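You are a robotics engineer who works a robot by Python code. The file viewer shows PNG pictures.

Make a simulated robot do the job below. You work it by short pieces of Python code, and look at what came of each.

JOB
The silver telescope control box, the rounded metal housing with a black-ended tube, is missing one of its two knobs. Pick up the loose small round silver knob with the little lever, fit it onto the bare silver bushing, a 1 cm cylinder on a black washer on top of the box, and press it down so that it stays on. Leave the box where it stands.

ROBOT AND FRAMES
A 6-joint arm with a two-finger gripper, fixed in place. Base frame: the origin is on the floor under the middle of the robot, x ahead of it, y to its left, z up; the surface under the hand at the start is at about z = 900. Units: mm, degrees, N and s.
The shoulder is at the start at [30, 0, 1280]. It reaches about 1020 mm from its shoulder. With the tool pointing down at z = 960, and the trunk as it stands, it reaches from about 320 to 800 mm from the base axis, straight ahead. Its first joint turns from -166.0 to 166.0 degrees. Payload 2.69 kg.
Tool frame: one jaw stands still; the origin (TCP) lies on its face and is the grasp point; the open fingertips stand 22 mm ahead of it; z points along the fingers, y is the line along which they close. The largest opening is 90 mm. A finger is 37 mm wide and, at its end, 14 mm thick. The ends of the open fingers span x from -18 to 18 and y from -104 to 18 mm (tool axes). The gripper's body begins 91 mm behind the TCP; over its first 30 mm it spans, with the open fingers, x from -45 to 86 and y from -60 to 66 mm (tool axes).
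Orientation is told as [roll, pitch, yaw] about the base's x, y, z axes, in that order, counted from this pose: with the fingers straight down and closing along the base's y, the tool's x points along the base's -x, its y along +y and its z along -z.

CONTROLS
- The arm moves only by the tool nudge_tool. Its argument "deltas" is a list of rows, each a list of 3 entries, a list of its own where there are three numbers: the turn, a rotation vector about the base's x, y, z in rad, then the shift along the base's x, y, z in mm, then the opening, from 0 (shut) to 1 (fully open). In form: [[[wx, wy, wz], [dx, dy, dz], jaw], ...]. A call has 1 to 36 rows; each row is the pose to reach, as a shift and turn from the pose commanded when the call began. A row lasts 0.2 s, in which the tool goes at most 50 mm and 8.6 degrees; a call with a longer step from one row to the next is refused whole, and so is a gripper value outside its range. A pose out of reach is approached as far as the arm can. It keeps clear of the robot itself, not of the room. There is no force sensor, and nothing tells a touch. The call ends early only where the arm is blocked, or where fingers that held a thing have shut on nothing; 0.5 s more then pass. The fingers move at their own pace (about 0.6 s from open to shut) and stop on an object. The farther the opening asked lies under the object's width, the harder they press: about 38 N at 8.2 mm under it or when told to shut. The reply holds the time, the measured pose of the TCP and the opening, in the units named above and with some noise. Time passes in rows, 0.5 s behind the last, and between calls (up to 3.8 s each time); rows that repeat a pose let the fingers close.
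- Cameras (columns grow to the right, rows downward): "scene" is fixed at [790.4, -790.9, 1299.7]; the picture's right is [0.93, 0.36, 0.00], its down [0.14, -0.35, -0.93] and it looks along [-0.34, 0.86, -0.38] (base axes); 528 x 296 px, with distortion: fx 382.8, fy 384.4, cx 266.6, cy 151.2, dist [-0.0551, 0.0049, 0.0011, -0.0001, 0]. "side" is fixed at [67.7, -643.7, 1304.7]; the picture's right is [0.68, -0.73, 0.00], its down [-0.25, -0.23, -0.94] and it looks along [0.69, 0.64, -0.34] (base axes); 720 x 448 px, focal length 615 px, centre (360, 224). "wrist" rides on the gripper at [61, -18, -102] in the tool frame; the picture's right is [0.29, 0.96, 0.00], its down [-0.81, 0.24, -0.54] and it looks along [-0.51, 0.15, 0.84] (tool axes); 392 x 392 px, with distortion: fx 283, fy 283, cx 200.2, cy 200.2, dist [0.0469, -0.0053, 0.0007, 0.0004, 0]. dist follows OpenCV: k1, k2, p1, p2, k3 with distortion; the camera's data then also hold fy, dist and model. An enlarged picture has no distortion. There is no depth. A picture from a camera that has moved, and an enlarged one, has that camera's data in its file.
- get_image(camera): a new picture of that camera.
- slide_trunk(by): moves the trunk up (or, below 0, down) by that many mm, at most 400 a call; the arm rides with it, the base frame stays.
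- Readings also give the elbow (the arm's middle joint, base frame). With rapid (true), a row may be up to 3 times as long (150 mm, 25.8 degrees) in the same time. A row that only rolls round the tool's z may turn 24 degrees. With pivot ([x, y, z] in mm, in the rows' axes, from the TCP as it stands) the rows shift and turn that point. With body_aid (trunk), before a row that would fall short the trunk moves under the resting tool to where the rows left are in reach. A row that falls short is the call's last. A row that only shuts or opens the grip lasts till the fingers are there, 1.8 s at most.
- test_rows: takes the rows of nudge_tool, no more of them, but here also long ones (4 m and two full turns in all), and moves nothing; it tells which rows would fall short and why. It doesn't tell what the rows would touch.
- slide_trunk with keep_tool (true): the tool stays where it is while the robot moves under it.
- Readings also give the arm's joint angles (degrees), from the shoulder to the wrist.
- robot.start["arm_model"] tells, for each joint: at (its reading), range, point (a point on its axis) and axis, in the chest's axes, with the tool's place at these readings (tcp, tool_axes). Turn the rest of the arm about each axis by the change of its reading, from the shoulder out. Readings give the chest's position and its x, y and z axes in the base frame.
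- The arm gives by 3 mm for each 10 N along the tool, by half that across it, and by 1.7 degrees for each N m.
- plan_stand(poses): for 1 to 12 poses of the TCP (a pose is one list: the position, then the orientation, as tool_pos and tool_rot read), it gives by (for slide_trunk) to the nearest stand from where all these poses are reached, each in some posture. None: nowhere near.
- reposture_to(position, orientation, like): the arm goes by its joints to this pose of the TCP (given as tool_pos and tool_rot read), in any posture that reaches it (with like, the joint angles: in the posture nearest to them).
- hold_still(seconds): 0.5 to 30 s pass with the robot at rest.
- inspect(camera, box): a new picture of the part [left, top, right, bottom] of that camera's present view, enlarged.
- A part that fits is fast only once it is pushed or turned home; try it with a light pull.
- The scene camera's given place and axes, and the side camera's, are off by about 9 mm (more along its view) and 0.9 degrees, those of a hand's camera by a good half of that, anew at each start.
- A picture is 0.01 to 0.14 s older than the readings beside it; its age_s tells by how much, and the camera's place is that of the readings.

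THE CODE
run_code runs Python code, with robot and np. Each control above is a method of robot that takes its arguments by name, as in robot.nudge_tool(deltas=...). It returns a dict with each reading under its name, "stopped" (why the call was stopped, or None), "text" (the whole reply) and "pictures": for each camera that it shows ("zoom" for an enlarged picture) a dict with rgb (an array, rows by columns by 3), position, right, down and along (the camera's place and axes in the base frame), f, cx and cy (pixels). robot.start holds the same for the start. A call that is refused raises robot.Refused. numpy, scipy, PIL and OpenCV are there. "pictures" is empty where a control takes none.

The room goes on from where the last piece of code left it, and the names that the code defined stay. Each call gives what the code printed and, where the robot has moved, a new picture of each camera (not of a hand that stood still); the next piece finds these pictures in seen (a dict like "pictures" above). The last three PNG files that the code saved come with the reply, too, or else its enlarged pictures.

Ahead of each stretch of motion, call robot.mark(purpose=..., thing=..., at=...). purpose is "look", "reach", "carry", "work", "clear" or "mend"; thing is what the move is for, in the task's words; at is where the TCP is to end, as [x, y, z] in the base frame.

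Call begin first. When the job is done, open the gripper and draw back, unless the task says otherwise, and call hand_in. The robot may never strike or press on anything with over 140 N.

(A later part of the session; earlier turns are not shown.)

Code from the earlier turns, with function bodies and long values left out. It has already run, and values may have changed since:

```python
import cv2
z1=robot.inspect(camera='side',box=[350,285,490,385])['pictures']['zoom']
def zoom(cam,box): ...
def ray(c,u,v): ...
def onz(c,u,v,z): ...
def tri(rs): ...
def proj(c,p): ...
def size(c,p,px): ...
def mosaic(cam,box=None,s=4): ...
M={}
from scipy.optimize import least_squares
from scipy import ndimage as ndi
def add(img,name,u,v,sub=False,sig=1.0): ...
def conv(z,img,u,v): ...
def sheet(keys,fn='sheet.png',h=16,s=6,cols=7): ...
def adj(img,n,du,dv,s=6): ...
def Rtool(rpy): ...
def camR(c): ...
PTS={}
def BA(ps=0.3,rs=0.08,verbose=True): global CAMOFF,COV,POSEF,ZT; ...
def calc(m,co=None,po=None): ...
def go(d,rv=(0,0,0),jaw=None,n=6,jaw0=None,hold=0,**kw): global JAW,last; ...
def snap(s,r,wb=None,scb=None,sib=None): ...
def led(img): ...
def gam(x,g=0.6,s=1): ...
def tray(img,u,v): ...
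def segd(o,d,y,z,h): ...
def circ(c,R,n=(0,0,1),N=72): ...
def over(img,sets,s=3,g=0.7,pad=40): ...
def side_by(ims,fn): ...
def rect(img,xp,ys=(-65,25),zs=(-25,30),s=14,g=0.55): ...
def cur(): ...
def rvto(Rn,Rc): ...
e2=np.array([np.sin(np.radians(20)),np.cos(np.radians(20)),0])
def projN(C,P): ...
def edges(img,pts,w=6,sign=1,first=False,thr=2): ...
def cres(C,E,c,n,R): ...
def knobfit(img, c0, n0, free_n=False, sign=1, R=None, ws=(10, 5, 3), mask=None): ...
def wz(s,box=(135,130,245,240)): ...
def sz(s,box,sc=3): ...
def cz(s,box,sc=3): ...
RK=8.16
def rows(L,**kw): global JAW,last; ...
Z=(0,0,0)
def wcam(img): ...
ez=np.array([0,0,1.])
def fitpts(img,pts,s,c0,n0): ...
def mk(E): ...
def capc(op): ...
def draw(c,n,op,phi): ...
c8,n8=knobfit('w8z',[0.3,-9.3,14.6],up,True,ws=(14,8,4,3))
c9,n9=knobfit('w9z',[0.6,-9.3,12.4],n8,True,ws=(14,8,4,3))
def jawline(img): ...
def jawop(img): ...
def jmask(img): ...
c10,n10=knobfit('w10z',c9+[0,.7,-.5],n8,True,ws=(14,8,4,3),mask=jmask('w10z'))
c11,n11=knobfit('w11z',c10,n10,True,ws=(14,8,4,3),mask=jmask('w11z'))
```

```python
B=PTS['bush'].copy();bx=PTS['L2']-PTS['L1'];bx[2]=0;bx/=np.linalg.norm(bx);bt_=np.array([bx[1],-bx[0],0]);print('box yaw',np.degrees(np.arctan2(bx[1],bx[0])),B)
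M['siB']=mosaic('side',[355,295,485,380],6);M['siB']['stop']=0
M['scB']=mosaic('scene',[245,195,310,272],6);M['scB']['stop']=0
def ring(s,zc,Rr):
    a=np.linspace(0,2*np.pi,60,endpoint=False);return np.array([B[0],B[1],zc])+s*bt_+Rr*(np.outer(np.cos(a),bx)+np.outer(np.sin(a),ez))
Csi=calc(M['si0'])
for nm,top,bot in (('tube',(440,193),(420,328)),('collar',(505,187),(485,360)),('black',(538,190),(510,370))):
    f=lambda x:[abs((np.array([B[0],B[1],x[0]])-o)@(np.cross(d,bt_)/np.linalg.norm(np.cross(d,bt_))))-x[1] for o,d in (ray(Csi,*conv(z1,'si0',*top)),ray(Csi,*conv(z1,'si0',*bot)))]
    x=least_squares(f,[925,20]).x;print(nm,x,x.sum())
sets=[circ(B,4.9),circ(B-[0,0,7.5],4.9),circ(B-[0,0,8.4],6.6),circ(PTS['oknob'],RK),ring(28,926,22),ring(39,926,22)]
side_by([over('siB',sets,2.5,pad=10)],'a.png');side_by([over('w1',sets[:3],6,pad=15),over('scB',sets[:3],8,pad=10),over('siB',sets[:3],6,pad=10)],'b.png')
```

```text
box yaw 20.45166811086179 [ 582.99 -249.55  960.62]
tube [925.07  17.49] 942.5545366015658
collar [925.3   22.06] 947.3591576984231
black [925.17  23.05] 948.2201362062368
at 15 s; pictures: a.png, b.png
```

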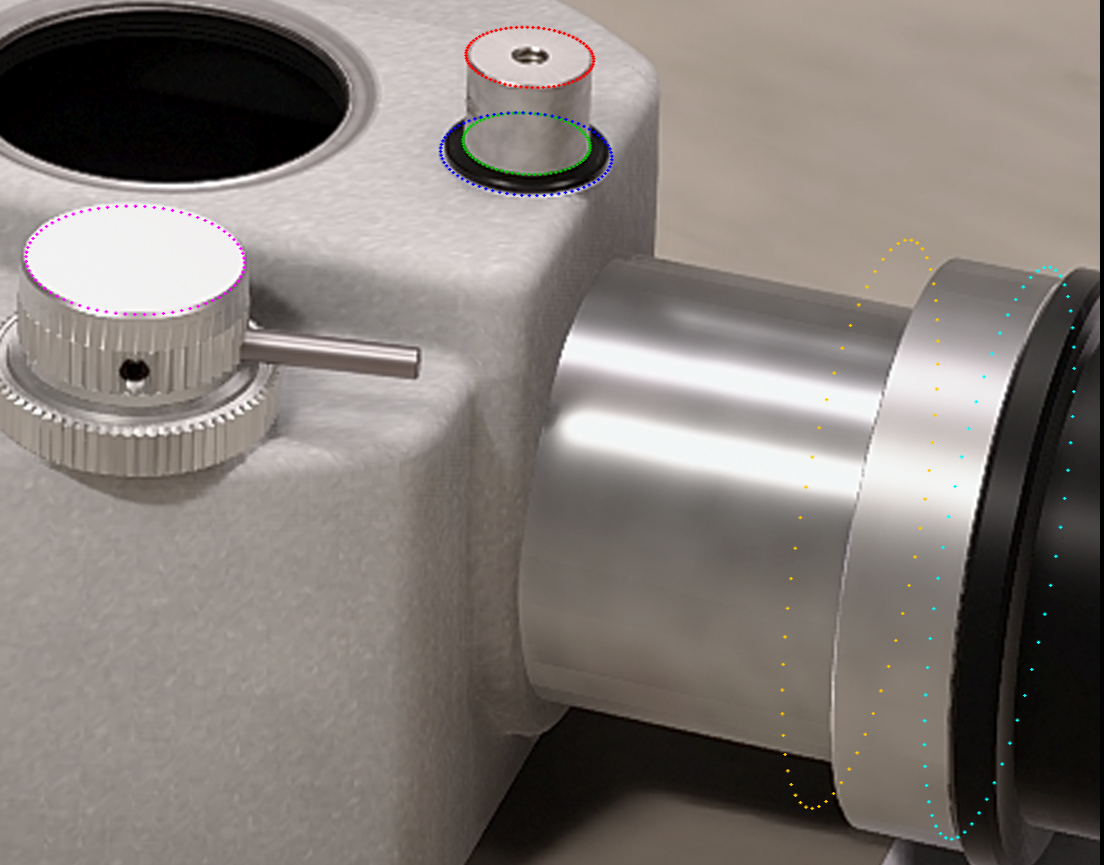

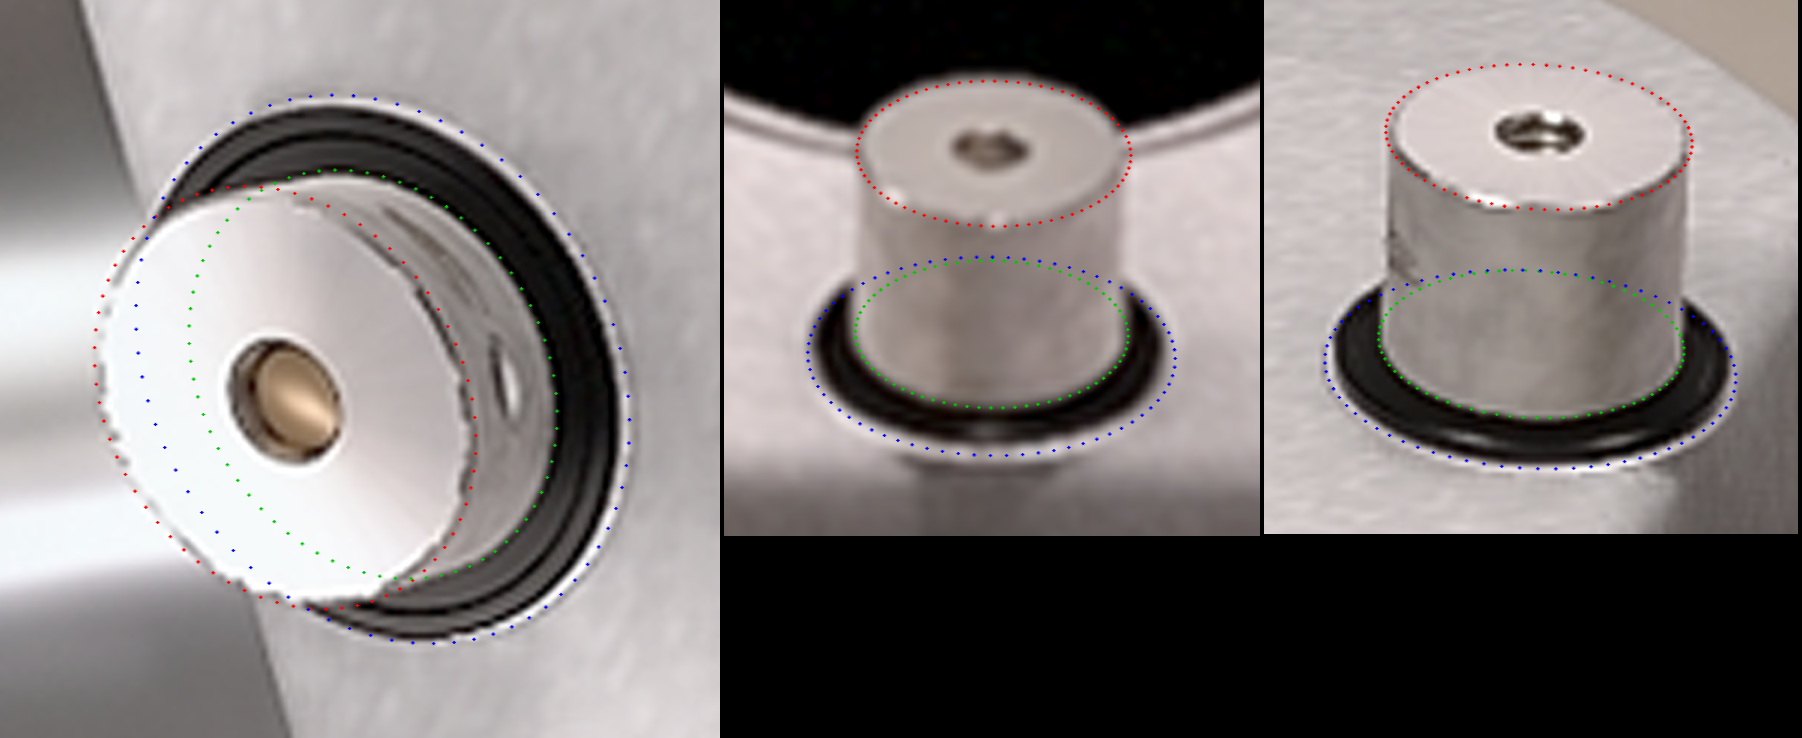

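```python
KC=(c10+c11)/2;KN=(n10+n11);KN/=np.linalg.norm(KN)
YAW=24;Rp=Rtool([18.1,0,YAW]);print(Rp@KN*100)
t,R=cur();t=np.array([724.6,-303.4,928.0])
kpos=B+[11,-4.7,20+7.5];tg=kpos-Rp@KC;D=tg-t;rv=rvto(Rp,R);print(tg,D,rv)
ss=lambda x:(lambda q:q*q*(3-2*q))(min(1,max(0,x)))
L=[]
for i in range(1,12):
    a=ss((i-1)/10);b=ss(i/6.5);L.append((rv*a,np.r_[D[:2]*a,D[2]*b],14.0))
print(robot.test_rows(deltas=[[list(np.radians(a)),list(b),c/90] for a,b,c in L])['text'])
robot.mark(purpose='carry',thing='small round silver knob, to the bare bushing on the box',at=[float(a) for a in B+[0,0,7.5]-Rp@KC])
r=rows(L)
snap(12,r,[0,0,392,260],[240,110,380,270],[360,150,540,380])
```

```text
[  0.36   0.17 100.  ]
[ 592.7  -250.29 1001.8 ] [-131.9    53.11   73.8 ] [ 1.75 -0.04 44.  ]
every row is in reach
t: 16.5
tool_pos: [665.3, -280.6, 996.6]
tool_rot: [17.1, -0.3, -0.4]
opening: 13.4
joint angles: [28.9, 66.5, 0.0, 57.6, 16.7, 64.7, -36.9]
elbow: [369.3, -188.9, 1405.2]
joints allow a turn about the tool's z of: [210.0, -130.0]
trunk travel left (down, up): [-348.0, 192.0]
chest position: [5.6, -2.5, 1277.7]
chest axes: [[1.0, 0.0, -0.0038], [0.0, 1.0, 0.0019], [0.0038, -0.0019, 1.0]]
stopped in row 6: the held thing left the tool; the commanded pose is now the measured one
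at 16 s; pictures: scene, wrist, side, w12.png, sc12.png, si12.png
```

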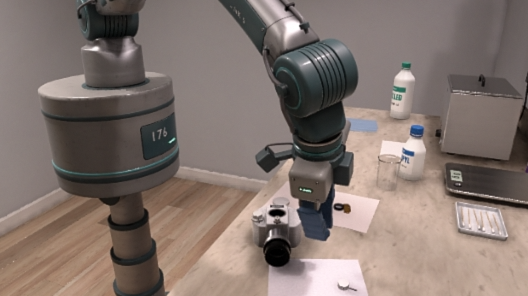

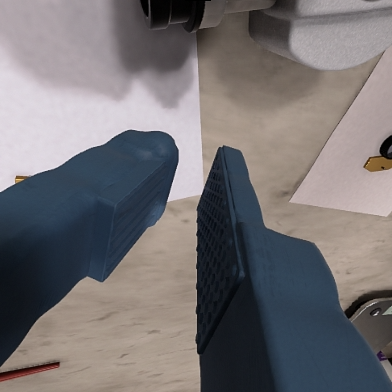

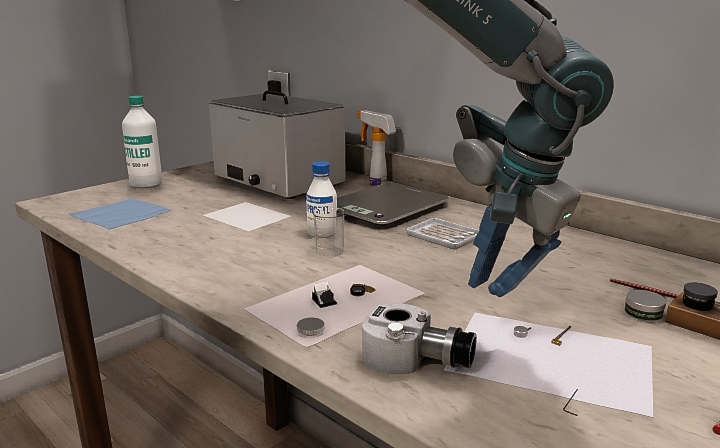

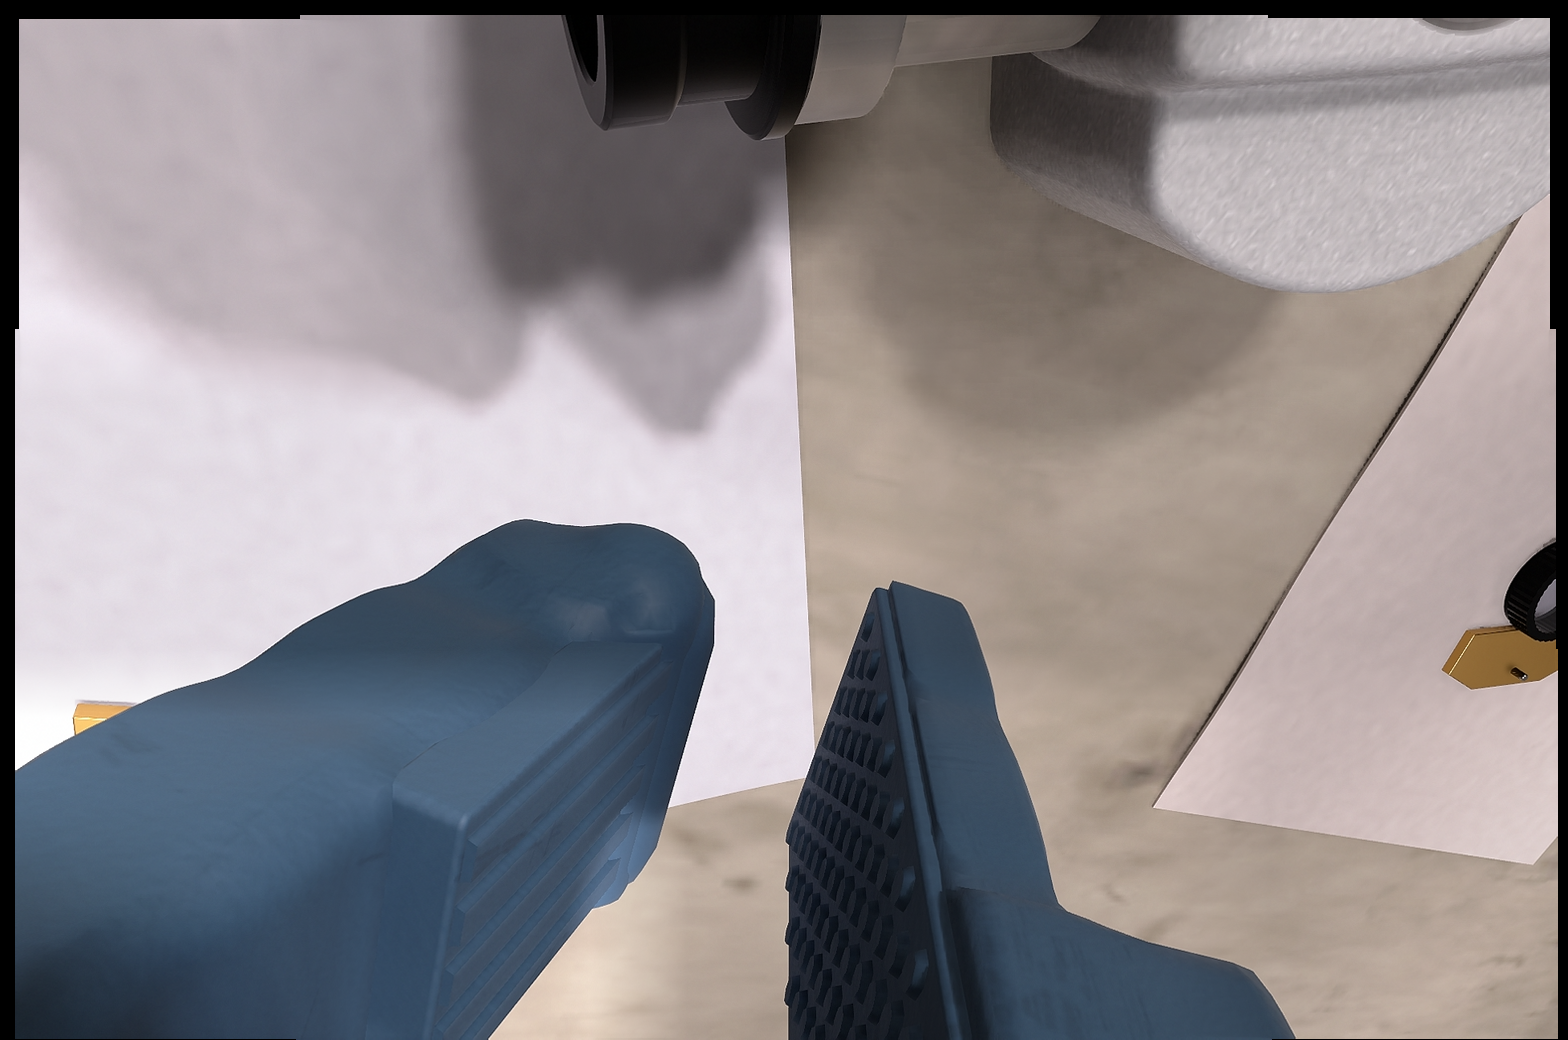

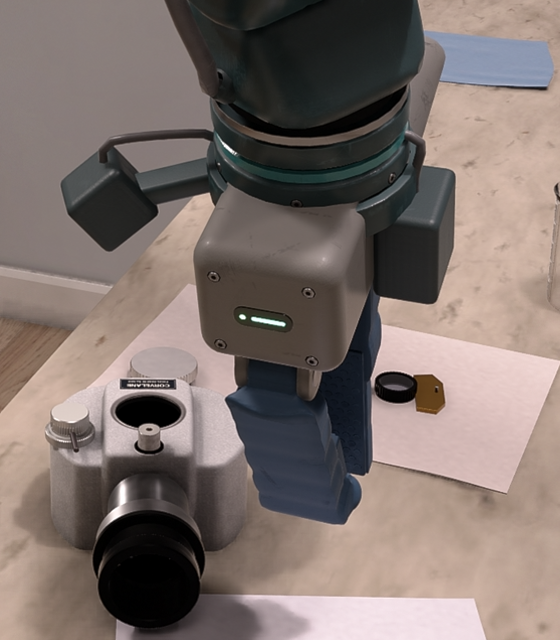

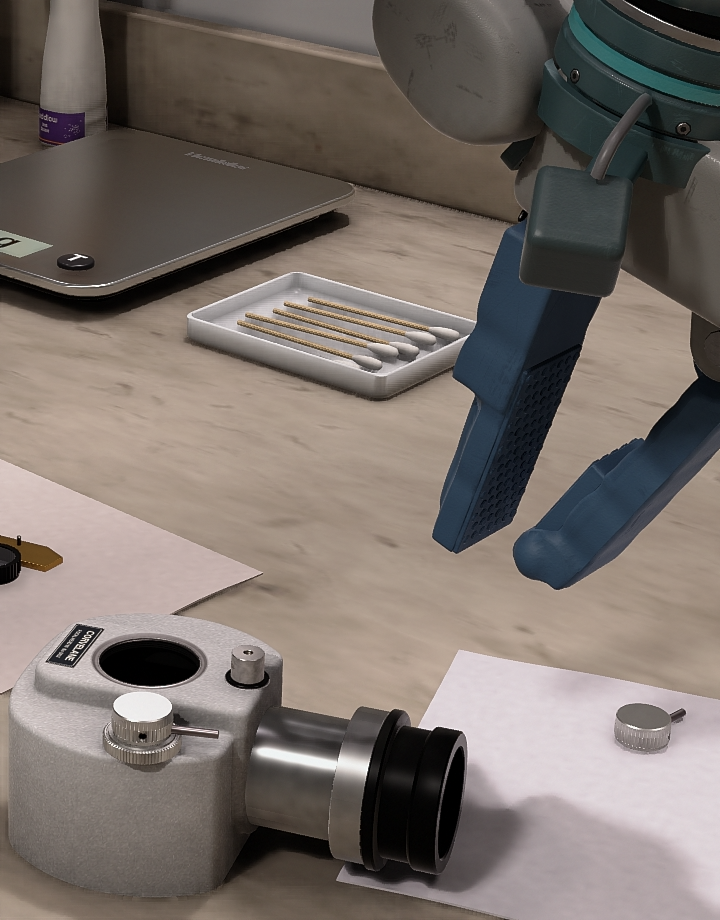

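```python
M['siK']=mosaic('side',[500,315,545,345],6);M['siK']['stop']=0
M['scK']=mosaic('scene',[330,275,365,296],6);M['scK']['stop']=0
side_by([gam(M['siK']['rgb'],1,3),gam(M['scK']['rgb'],1,4)],'a.png')
K2=onz(calc(M['si12']),643,717,PTS['knob'][2]);print(K2)
sets=[circ(K2,RK),circ(K2-7.5*ez,8.5)]
side_by([over('siK',sets,5,pad=30),over('scK',sets,6,pad=50)],'b.png')
a=cv2.cvtColor(M['w10z']['rgb'],7).astype(np.float32);b=cv2.cvtColor(M['w11z']['rgb'],7).astype(np.float32)
for sl in (np.s_[175:250,260:370],np.s_[440:520,254:278],np.s_[200:330,470:540]):
    W=np.eye(2,3,dtype=np.float32);print(cv2.findTransformECC(a[sl],b[sl],W,cv2.MOTION_TRANSLATION)[1][:,2])
wz(12);print(jawop('w12z'))
```

```text
[ 712.57 -308.93  908.8 ]
[-0.09  0.13]
[-0.04 -0.83]
[-0.06  0.25]
[13.62 13.66]
at 16 s; pictures: a.png, b.png, w.png
```

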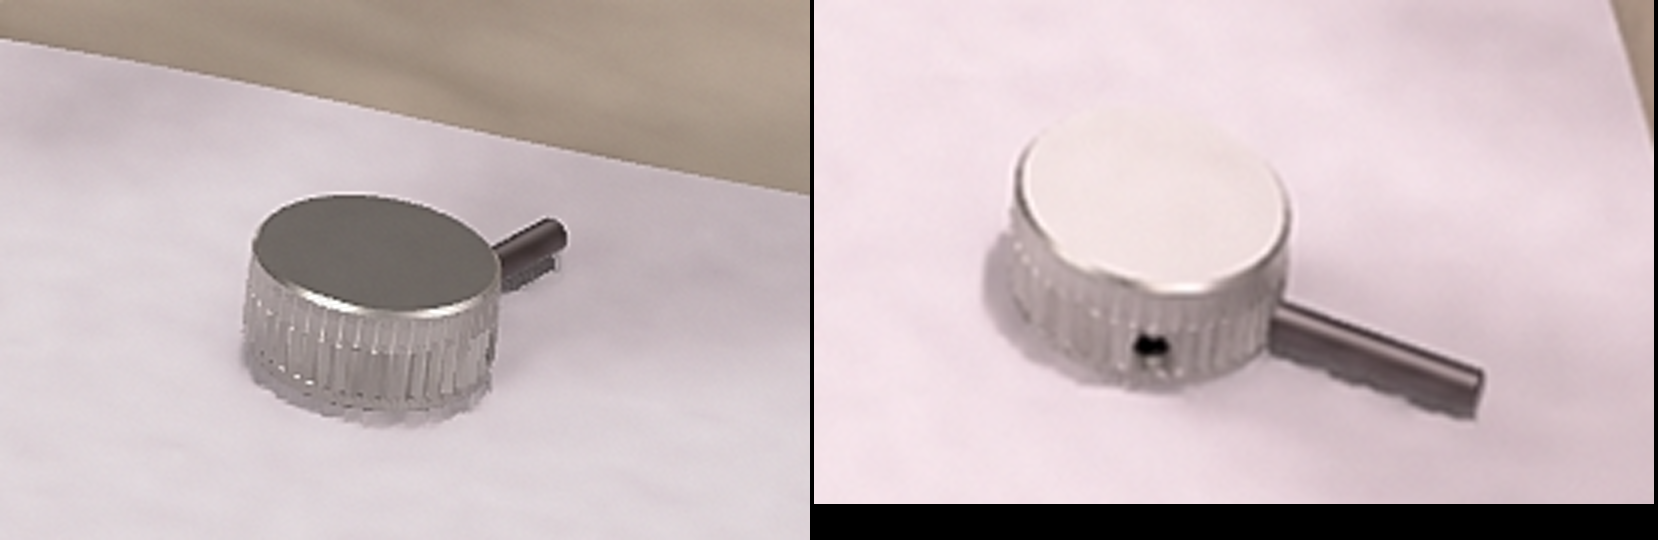

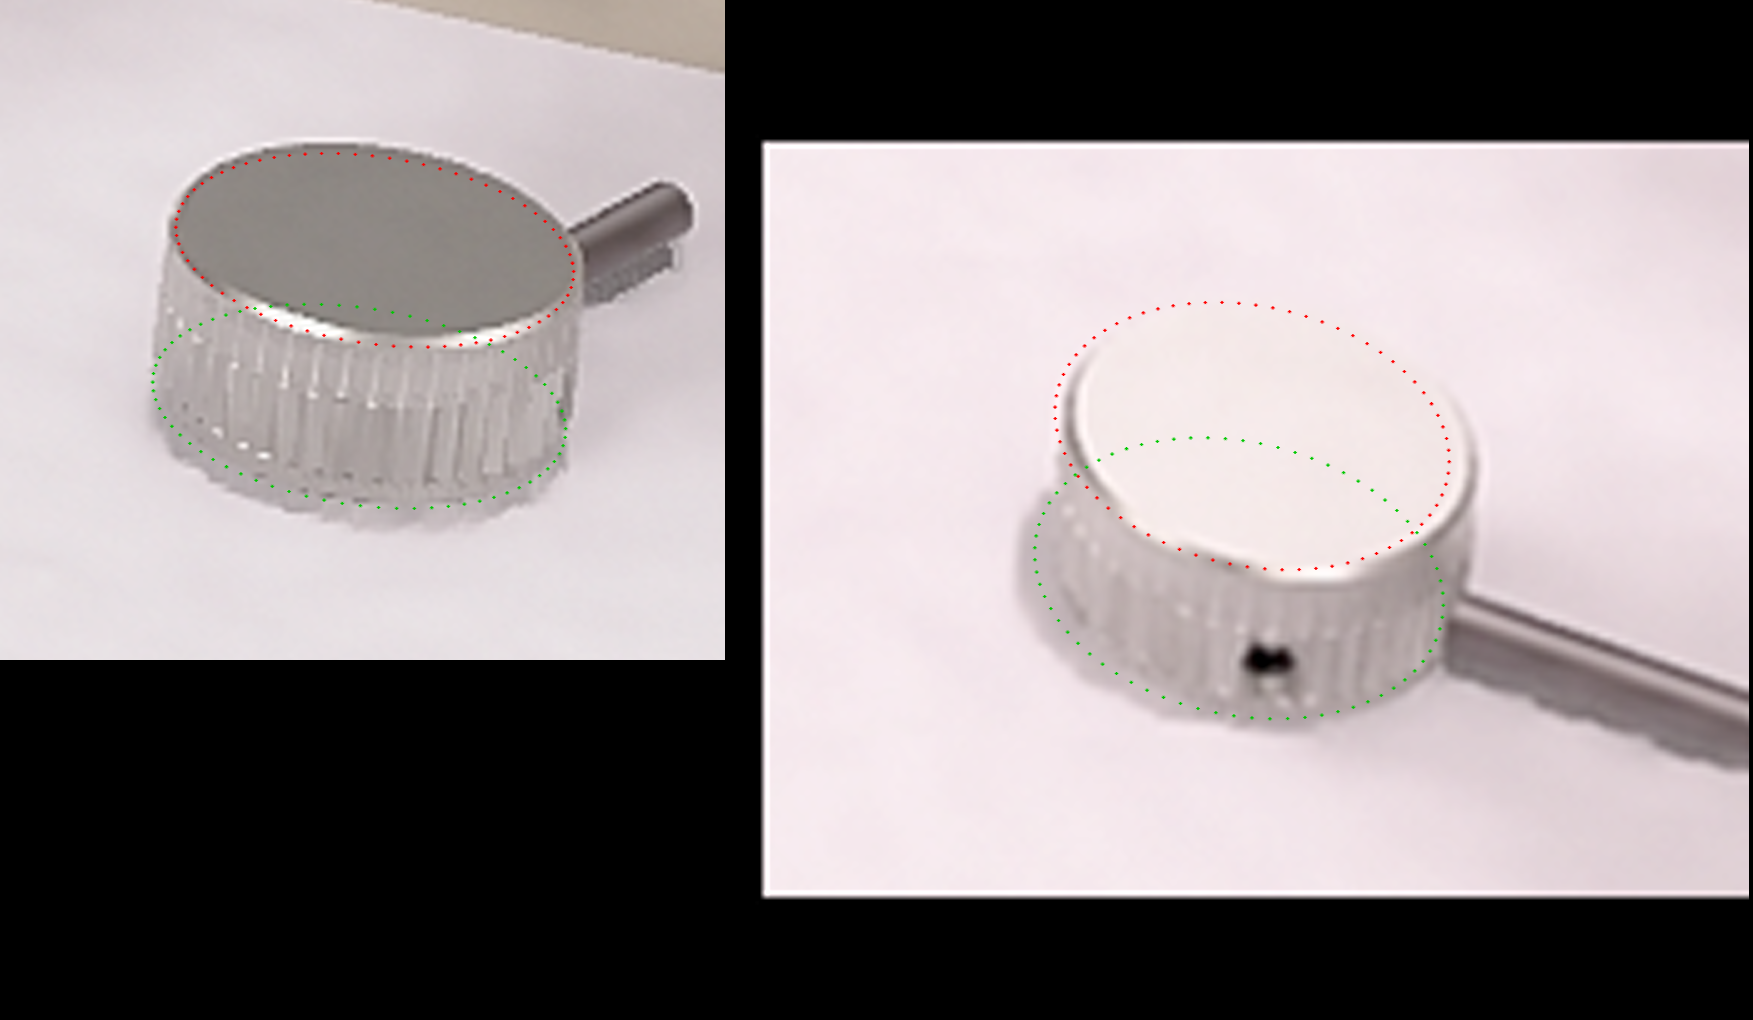

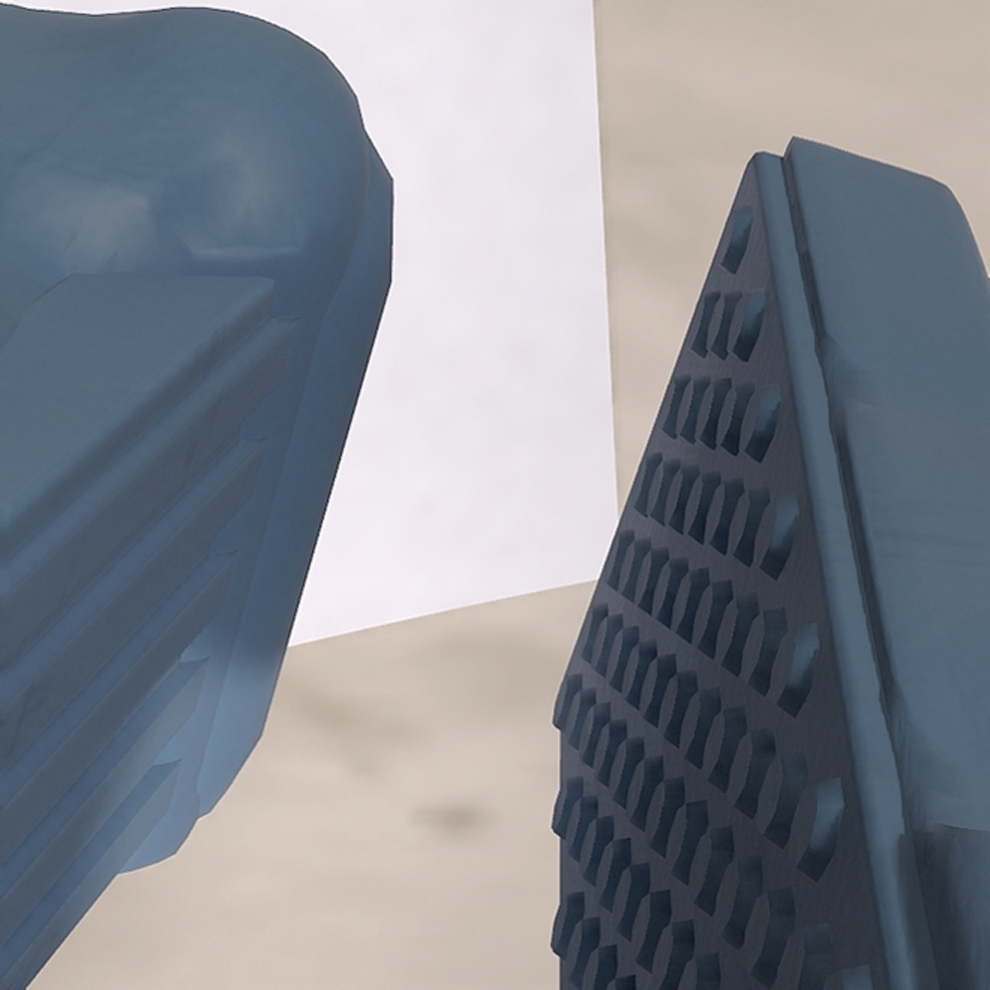

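```python
K2,e=tri([ray(calc(M['siK']),375/3,252/3),ray(calc(M['scK']),(1153-814-1.5)/4,196/4)]);print(K2,e);K2[2]=PTS['knob'][2]
YAW=-10;e1=np.array([np.cos(np.radians(YAW)),np.sin(np.radians(YAW)),0]);e2=np.cross(ez,e1)
Rg=Rtool([13,0,YAW]);TIP=np.array([0,-0.3,21.8])
# at the grasp the fixed tip edge is on the paper, 10.15 mm from the knob axis
tipg=K2-7.5*ez+(8.5+7.2*np.tan(np.radians(13)))*e2
grasp=tipg-Rg@TIP;pre=grasp+12*ez+0.6*e2
t,R=cur();D=pre-t;rv=rvto(Rg,R);print(grasp,D,rv)
L=[(rv*ss(i/6),np.r_[D[:2]*ss(i/6),D[2]*ss(i/8)],20.2) for i in range(1,9)]
robot.mark(purpose='mend',thing='loose small round silver knob that slipped out',at=[float(a) for a in grasp])
r=rows(L)
wz(13,(135,115,245,240));sz(13,[495,300,565,350])
def rel(c,n):
    # tip height over the knob's underside, gap at the fixed pad, offset along the jaws
    h=(TIP-c)@n+7.5;gap=-0.3-(c[1]-0.3*n[1]+8.5*abs(n[2]));print('tip h %.2f gap %.2f x %.2f lean %.2f pitch %.2f'%(h,gap,c[0],np.degrees(np.arctan2(n[1],-n[2])),np.degrees(n[0])));return h,gap
t,R=cur();c13,n13=knobfit('w13z',R.T@(K2-t),R.T@ez,True,ws=(24,14,8,4,3));rel(c13,n13)
```

```text
[ 713.38 -308.58  908.66] [0.08057400226543326, 0.08057400226538491]
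[ 714.34 -303.11  922.61] [ 49.15 -21.92 -61.99] [-4.06  0.67 -9.61]
t: 18.4
tool_pos: [716.7, -303.4, 934.2]
tool_rot: [13.1, 0.1, -9.9]
opening: 19.6
joint angles: [27.8, 81.3, 0.0, 35.1, 13.3, 68.0, -23.4]
elbow: [390.5, -187.8, 1300.4]
joints allow a turn about the tool's z of: [190.0, -150.0]
trunk travel left (down, up): [-348.0, 192.0]
chest position: [6.0, -2.6, 1277.7]
chest axes: [[1.0, 0.0, -0.0042], [0.0, 1.0, 0.0019], [0.0042, -0.0019, 1.0]]
w13z c [  1.84 -10.99  23.8 ] dn [-0.   -0.13] 175 mad 0.006596298076734897
tip h 11.86 gap 2.48 x 1.84 lean 13.10 pitch 0.22
at 18 s; pictures: scene, wrist, side, w.png, s.png
```

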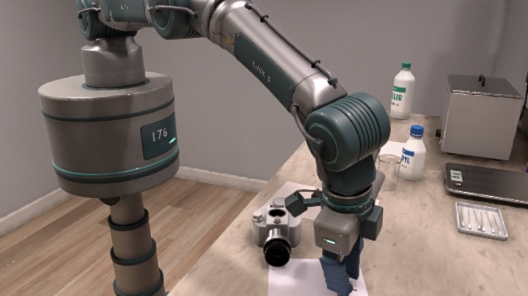

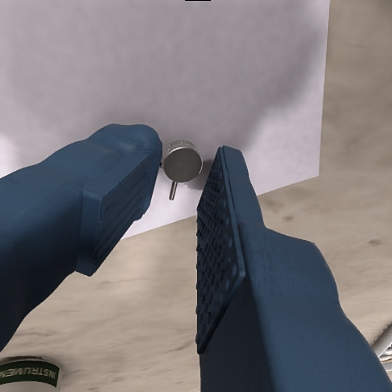

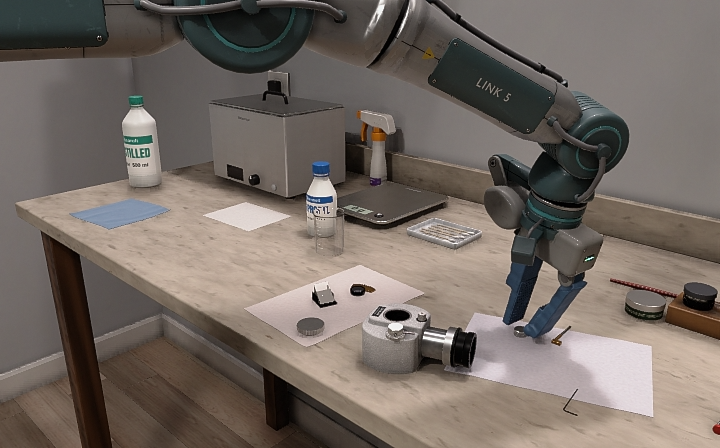

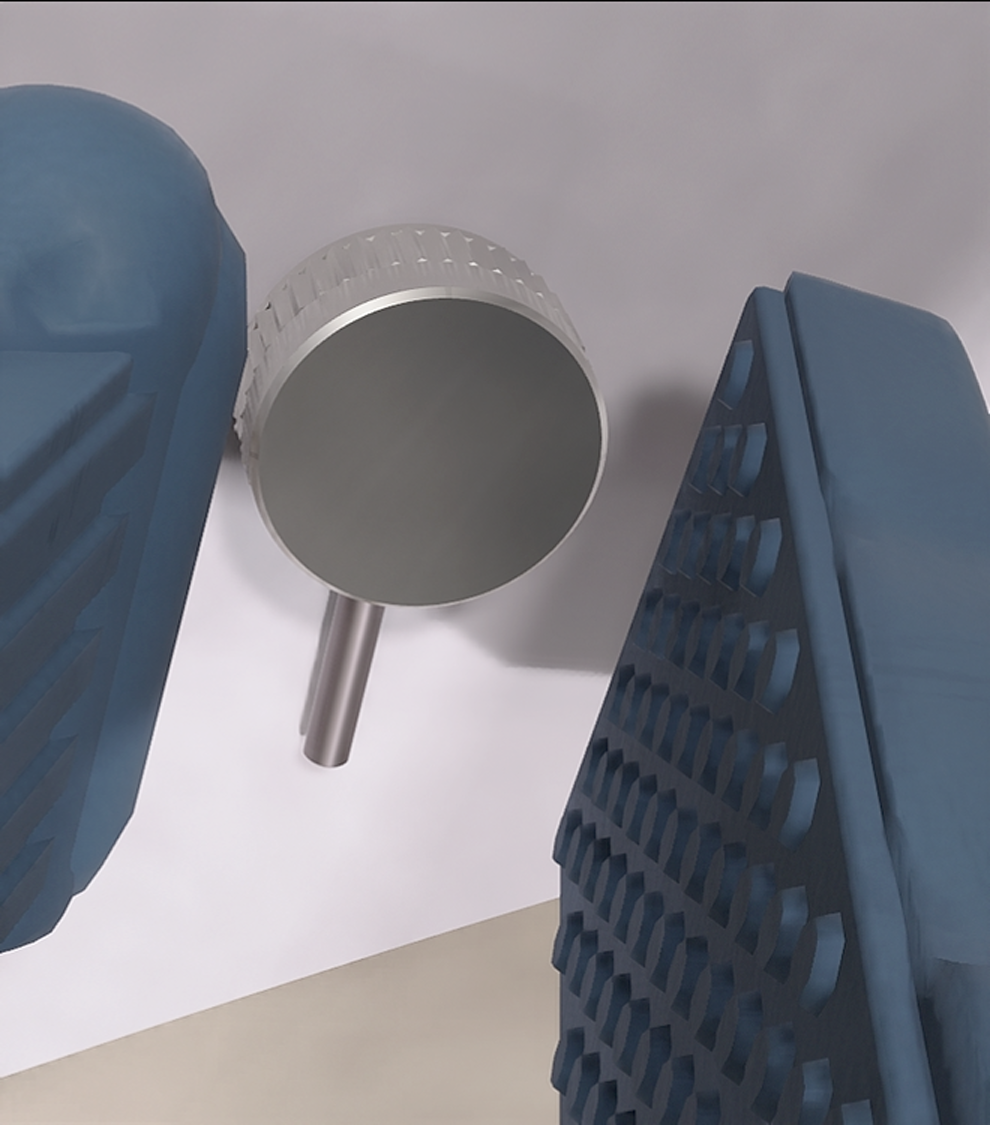

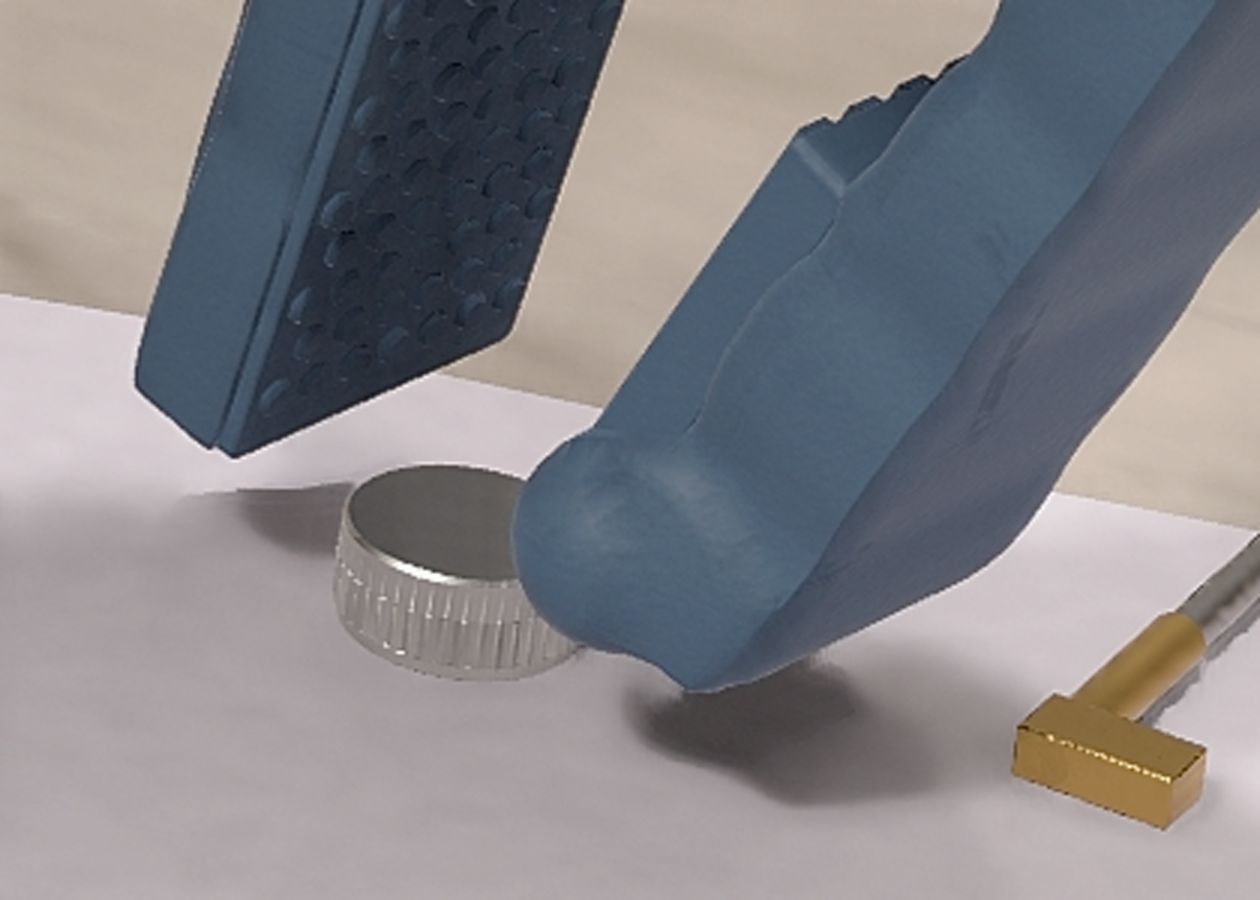

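```python
d=0.9*e2-1.4*e1
r=rows([(Z,d*0.7-2.5*ez,20.2),(Z,d-7*ez,20.2),(Z,d-10*ez,20.2),(Z,d-10.6*ez,20.2)])
wz(14);sz(14,[495,305,565,355])
c14,n14=knobfit('w14z',[0.3,-9.4,13.5],n13,True,ws=(24,14,8,4,3));rel(c14,n14)
```

```text
t: 19.5
tool_pos: [715.4, -301.9, 924.0]
tool_rot: [13.1, 0.1, -9.9]
opening: 19.6
joint angles: [27.7, 82.2, 0.0, 34.8, 13.4, 67.4, -23.5]
elbow: [390.0, -192.4, 1297.7]
joints allow a turn about the tool's z of: [190.0, -150.0]
trunk travel left (down, up): [-348.0, 192.0]
chest position: [5.9, -2.5, 1277.7]
chest axes: [[1.0, 0.0, -0.0041], [0.0, 1.0, 0.0019], [0.0041, -0.0019, 1.0]]
w14z c [ 1.73 -9.71 13.1 ] dn [-0.53  0.93] 164 mad 0.013008559864338132
tip h 1.08 gap 1.18 x 1.73 lean 12.57 pitch -0.68
at 20 s; pictures: scene, wrist, side, w.png, s.png
```

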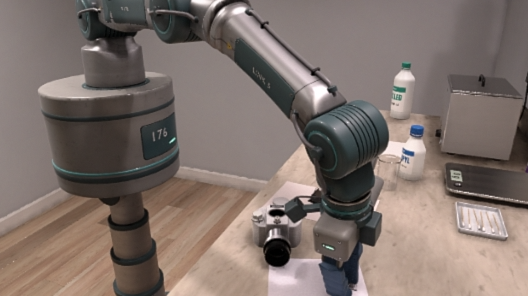

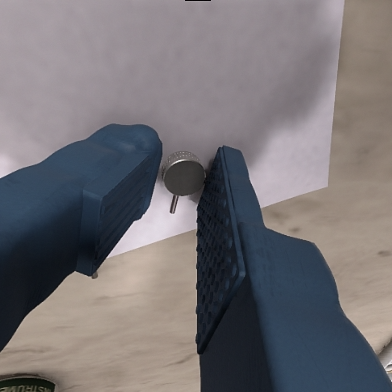

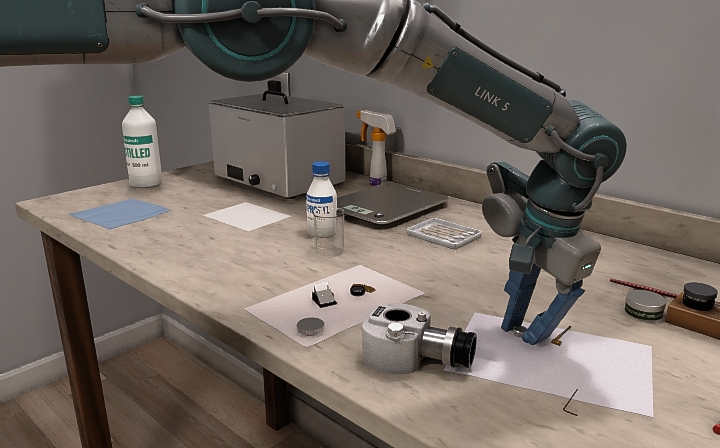

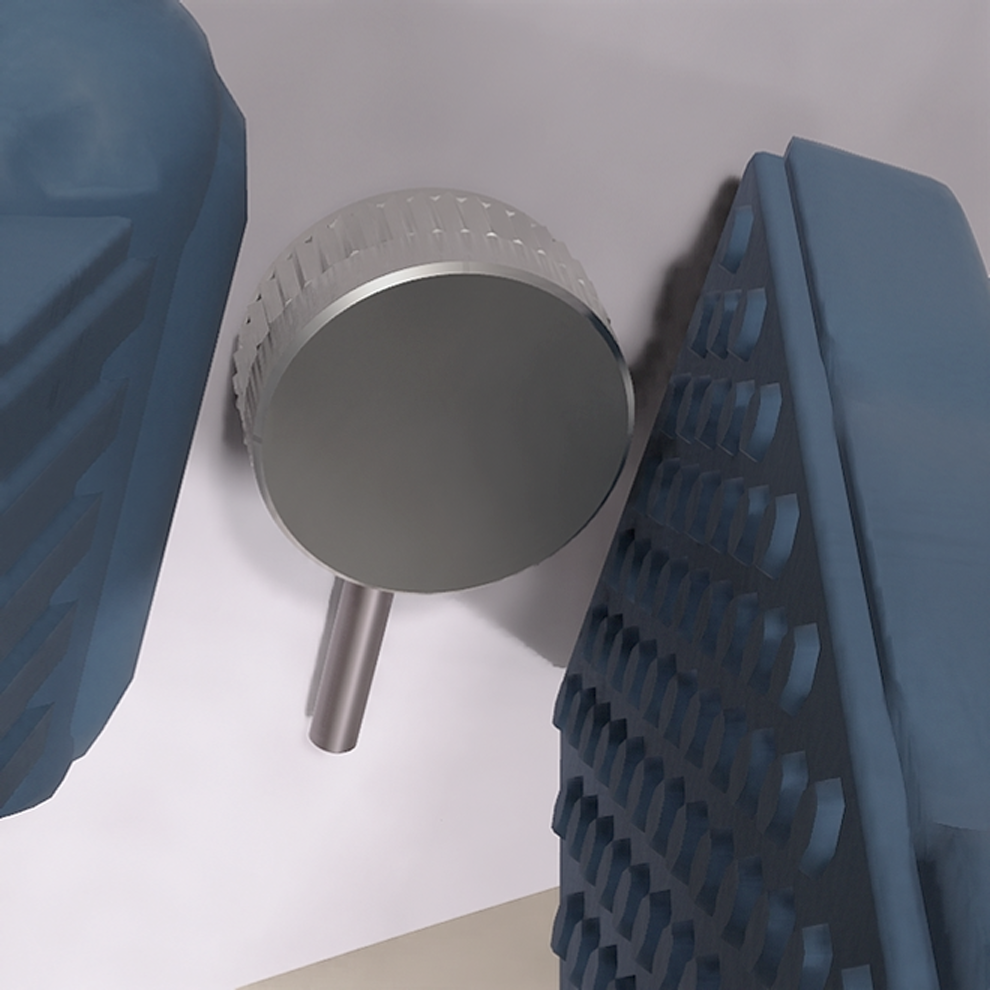

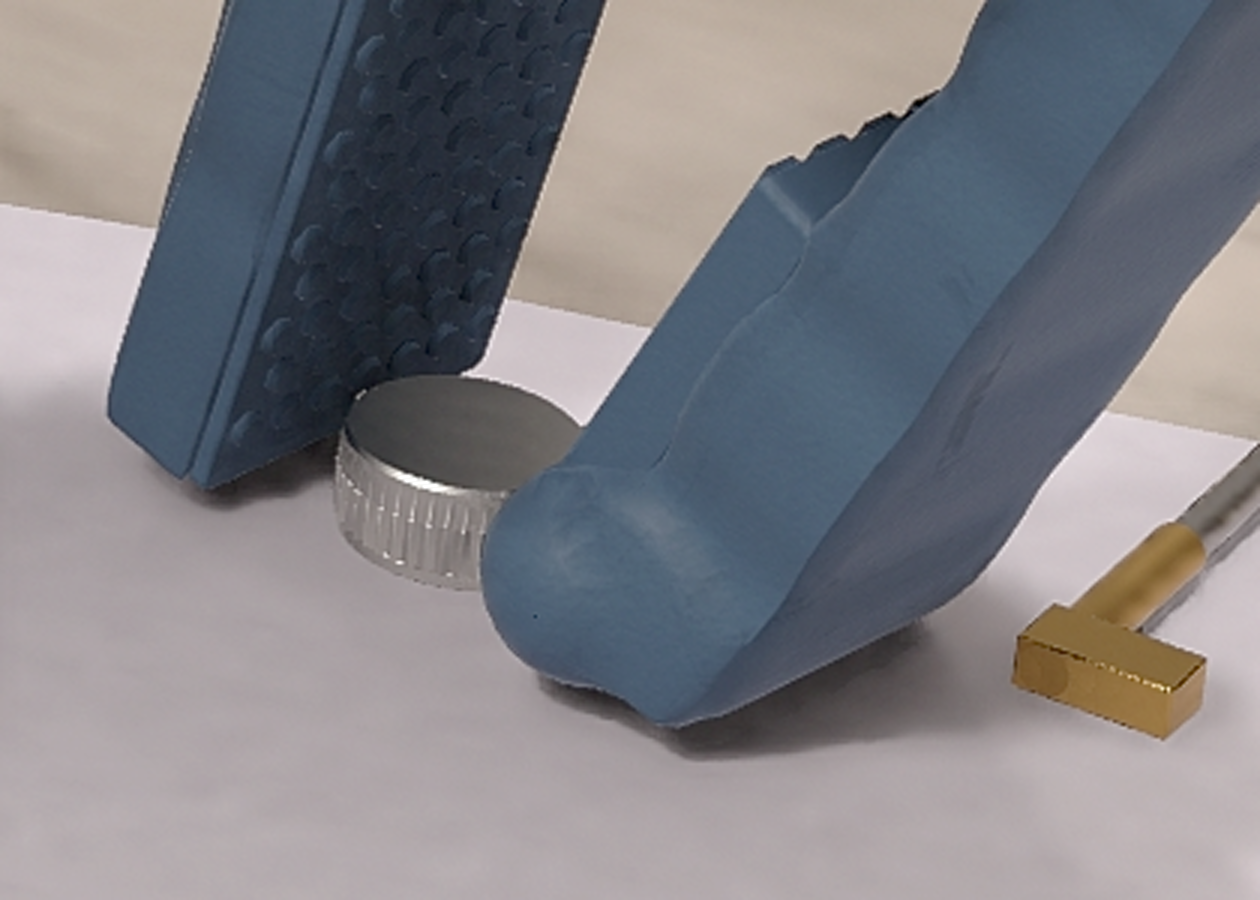

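```python
d=-0.3*e2-1.55*ez
r=rows([(Z,d*0.4,17.1),(Z,d,17.1),(Z,d,17.1),(Z,d,14.0),(Z,d,14.0)])
wz(15);sz(15,[495,305,565,355])
c15,n15=knobfit('w15z',[1.6,-8.3,12],n13,True,ws=(20,14,8,4,3),mask=jmask('w15z'));rel(c15,n15);print(jawop('w15z'))
side_by([draw(c15,n15,jawop('w15z').mean(),13.1)],'a.png')
```

```text
t: 20.9
tool_pos: [715.7, -302.1, 923.1]
tool_rot: [13.1, 0.2, -9.9]
opening: 13.5
joint angles: [27.7, 82.7, 0.0, 33.9, 13.3, 67.9, -23.4]
elbow: [391.9, -188.8, 1291.0]
joints allow a turn about the tool's z of: [190.0, -150.0]
trunk travel left (down, up): [-348.0, 192.0]
chest position: [4.6, -2.9, 1279.5]
chest axes: [[1.0, 0.0, -0.0037], [0.0, 1.0, 0.0018], [0.0037, -0.0018, 1.0]]
w15z c [ 1.46 -9.03 11.86] dn [-7.73  1.67] 88 mad 0.014882114286401738
tip h -1.54 gap 0.29 x 1.46 lean 5.37 pitch -1.42
[13.45 13.54]
4 [[-2.3, 8.8], [-19.2, 6.6], [-18.2, -0.9], [-1.3, 1.4]] [-23.56   9.06]
at 21 s; pictures: scene, wrist, side, w.png, s.png, a.png
```

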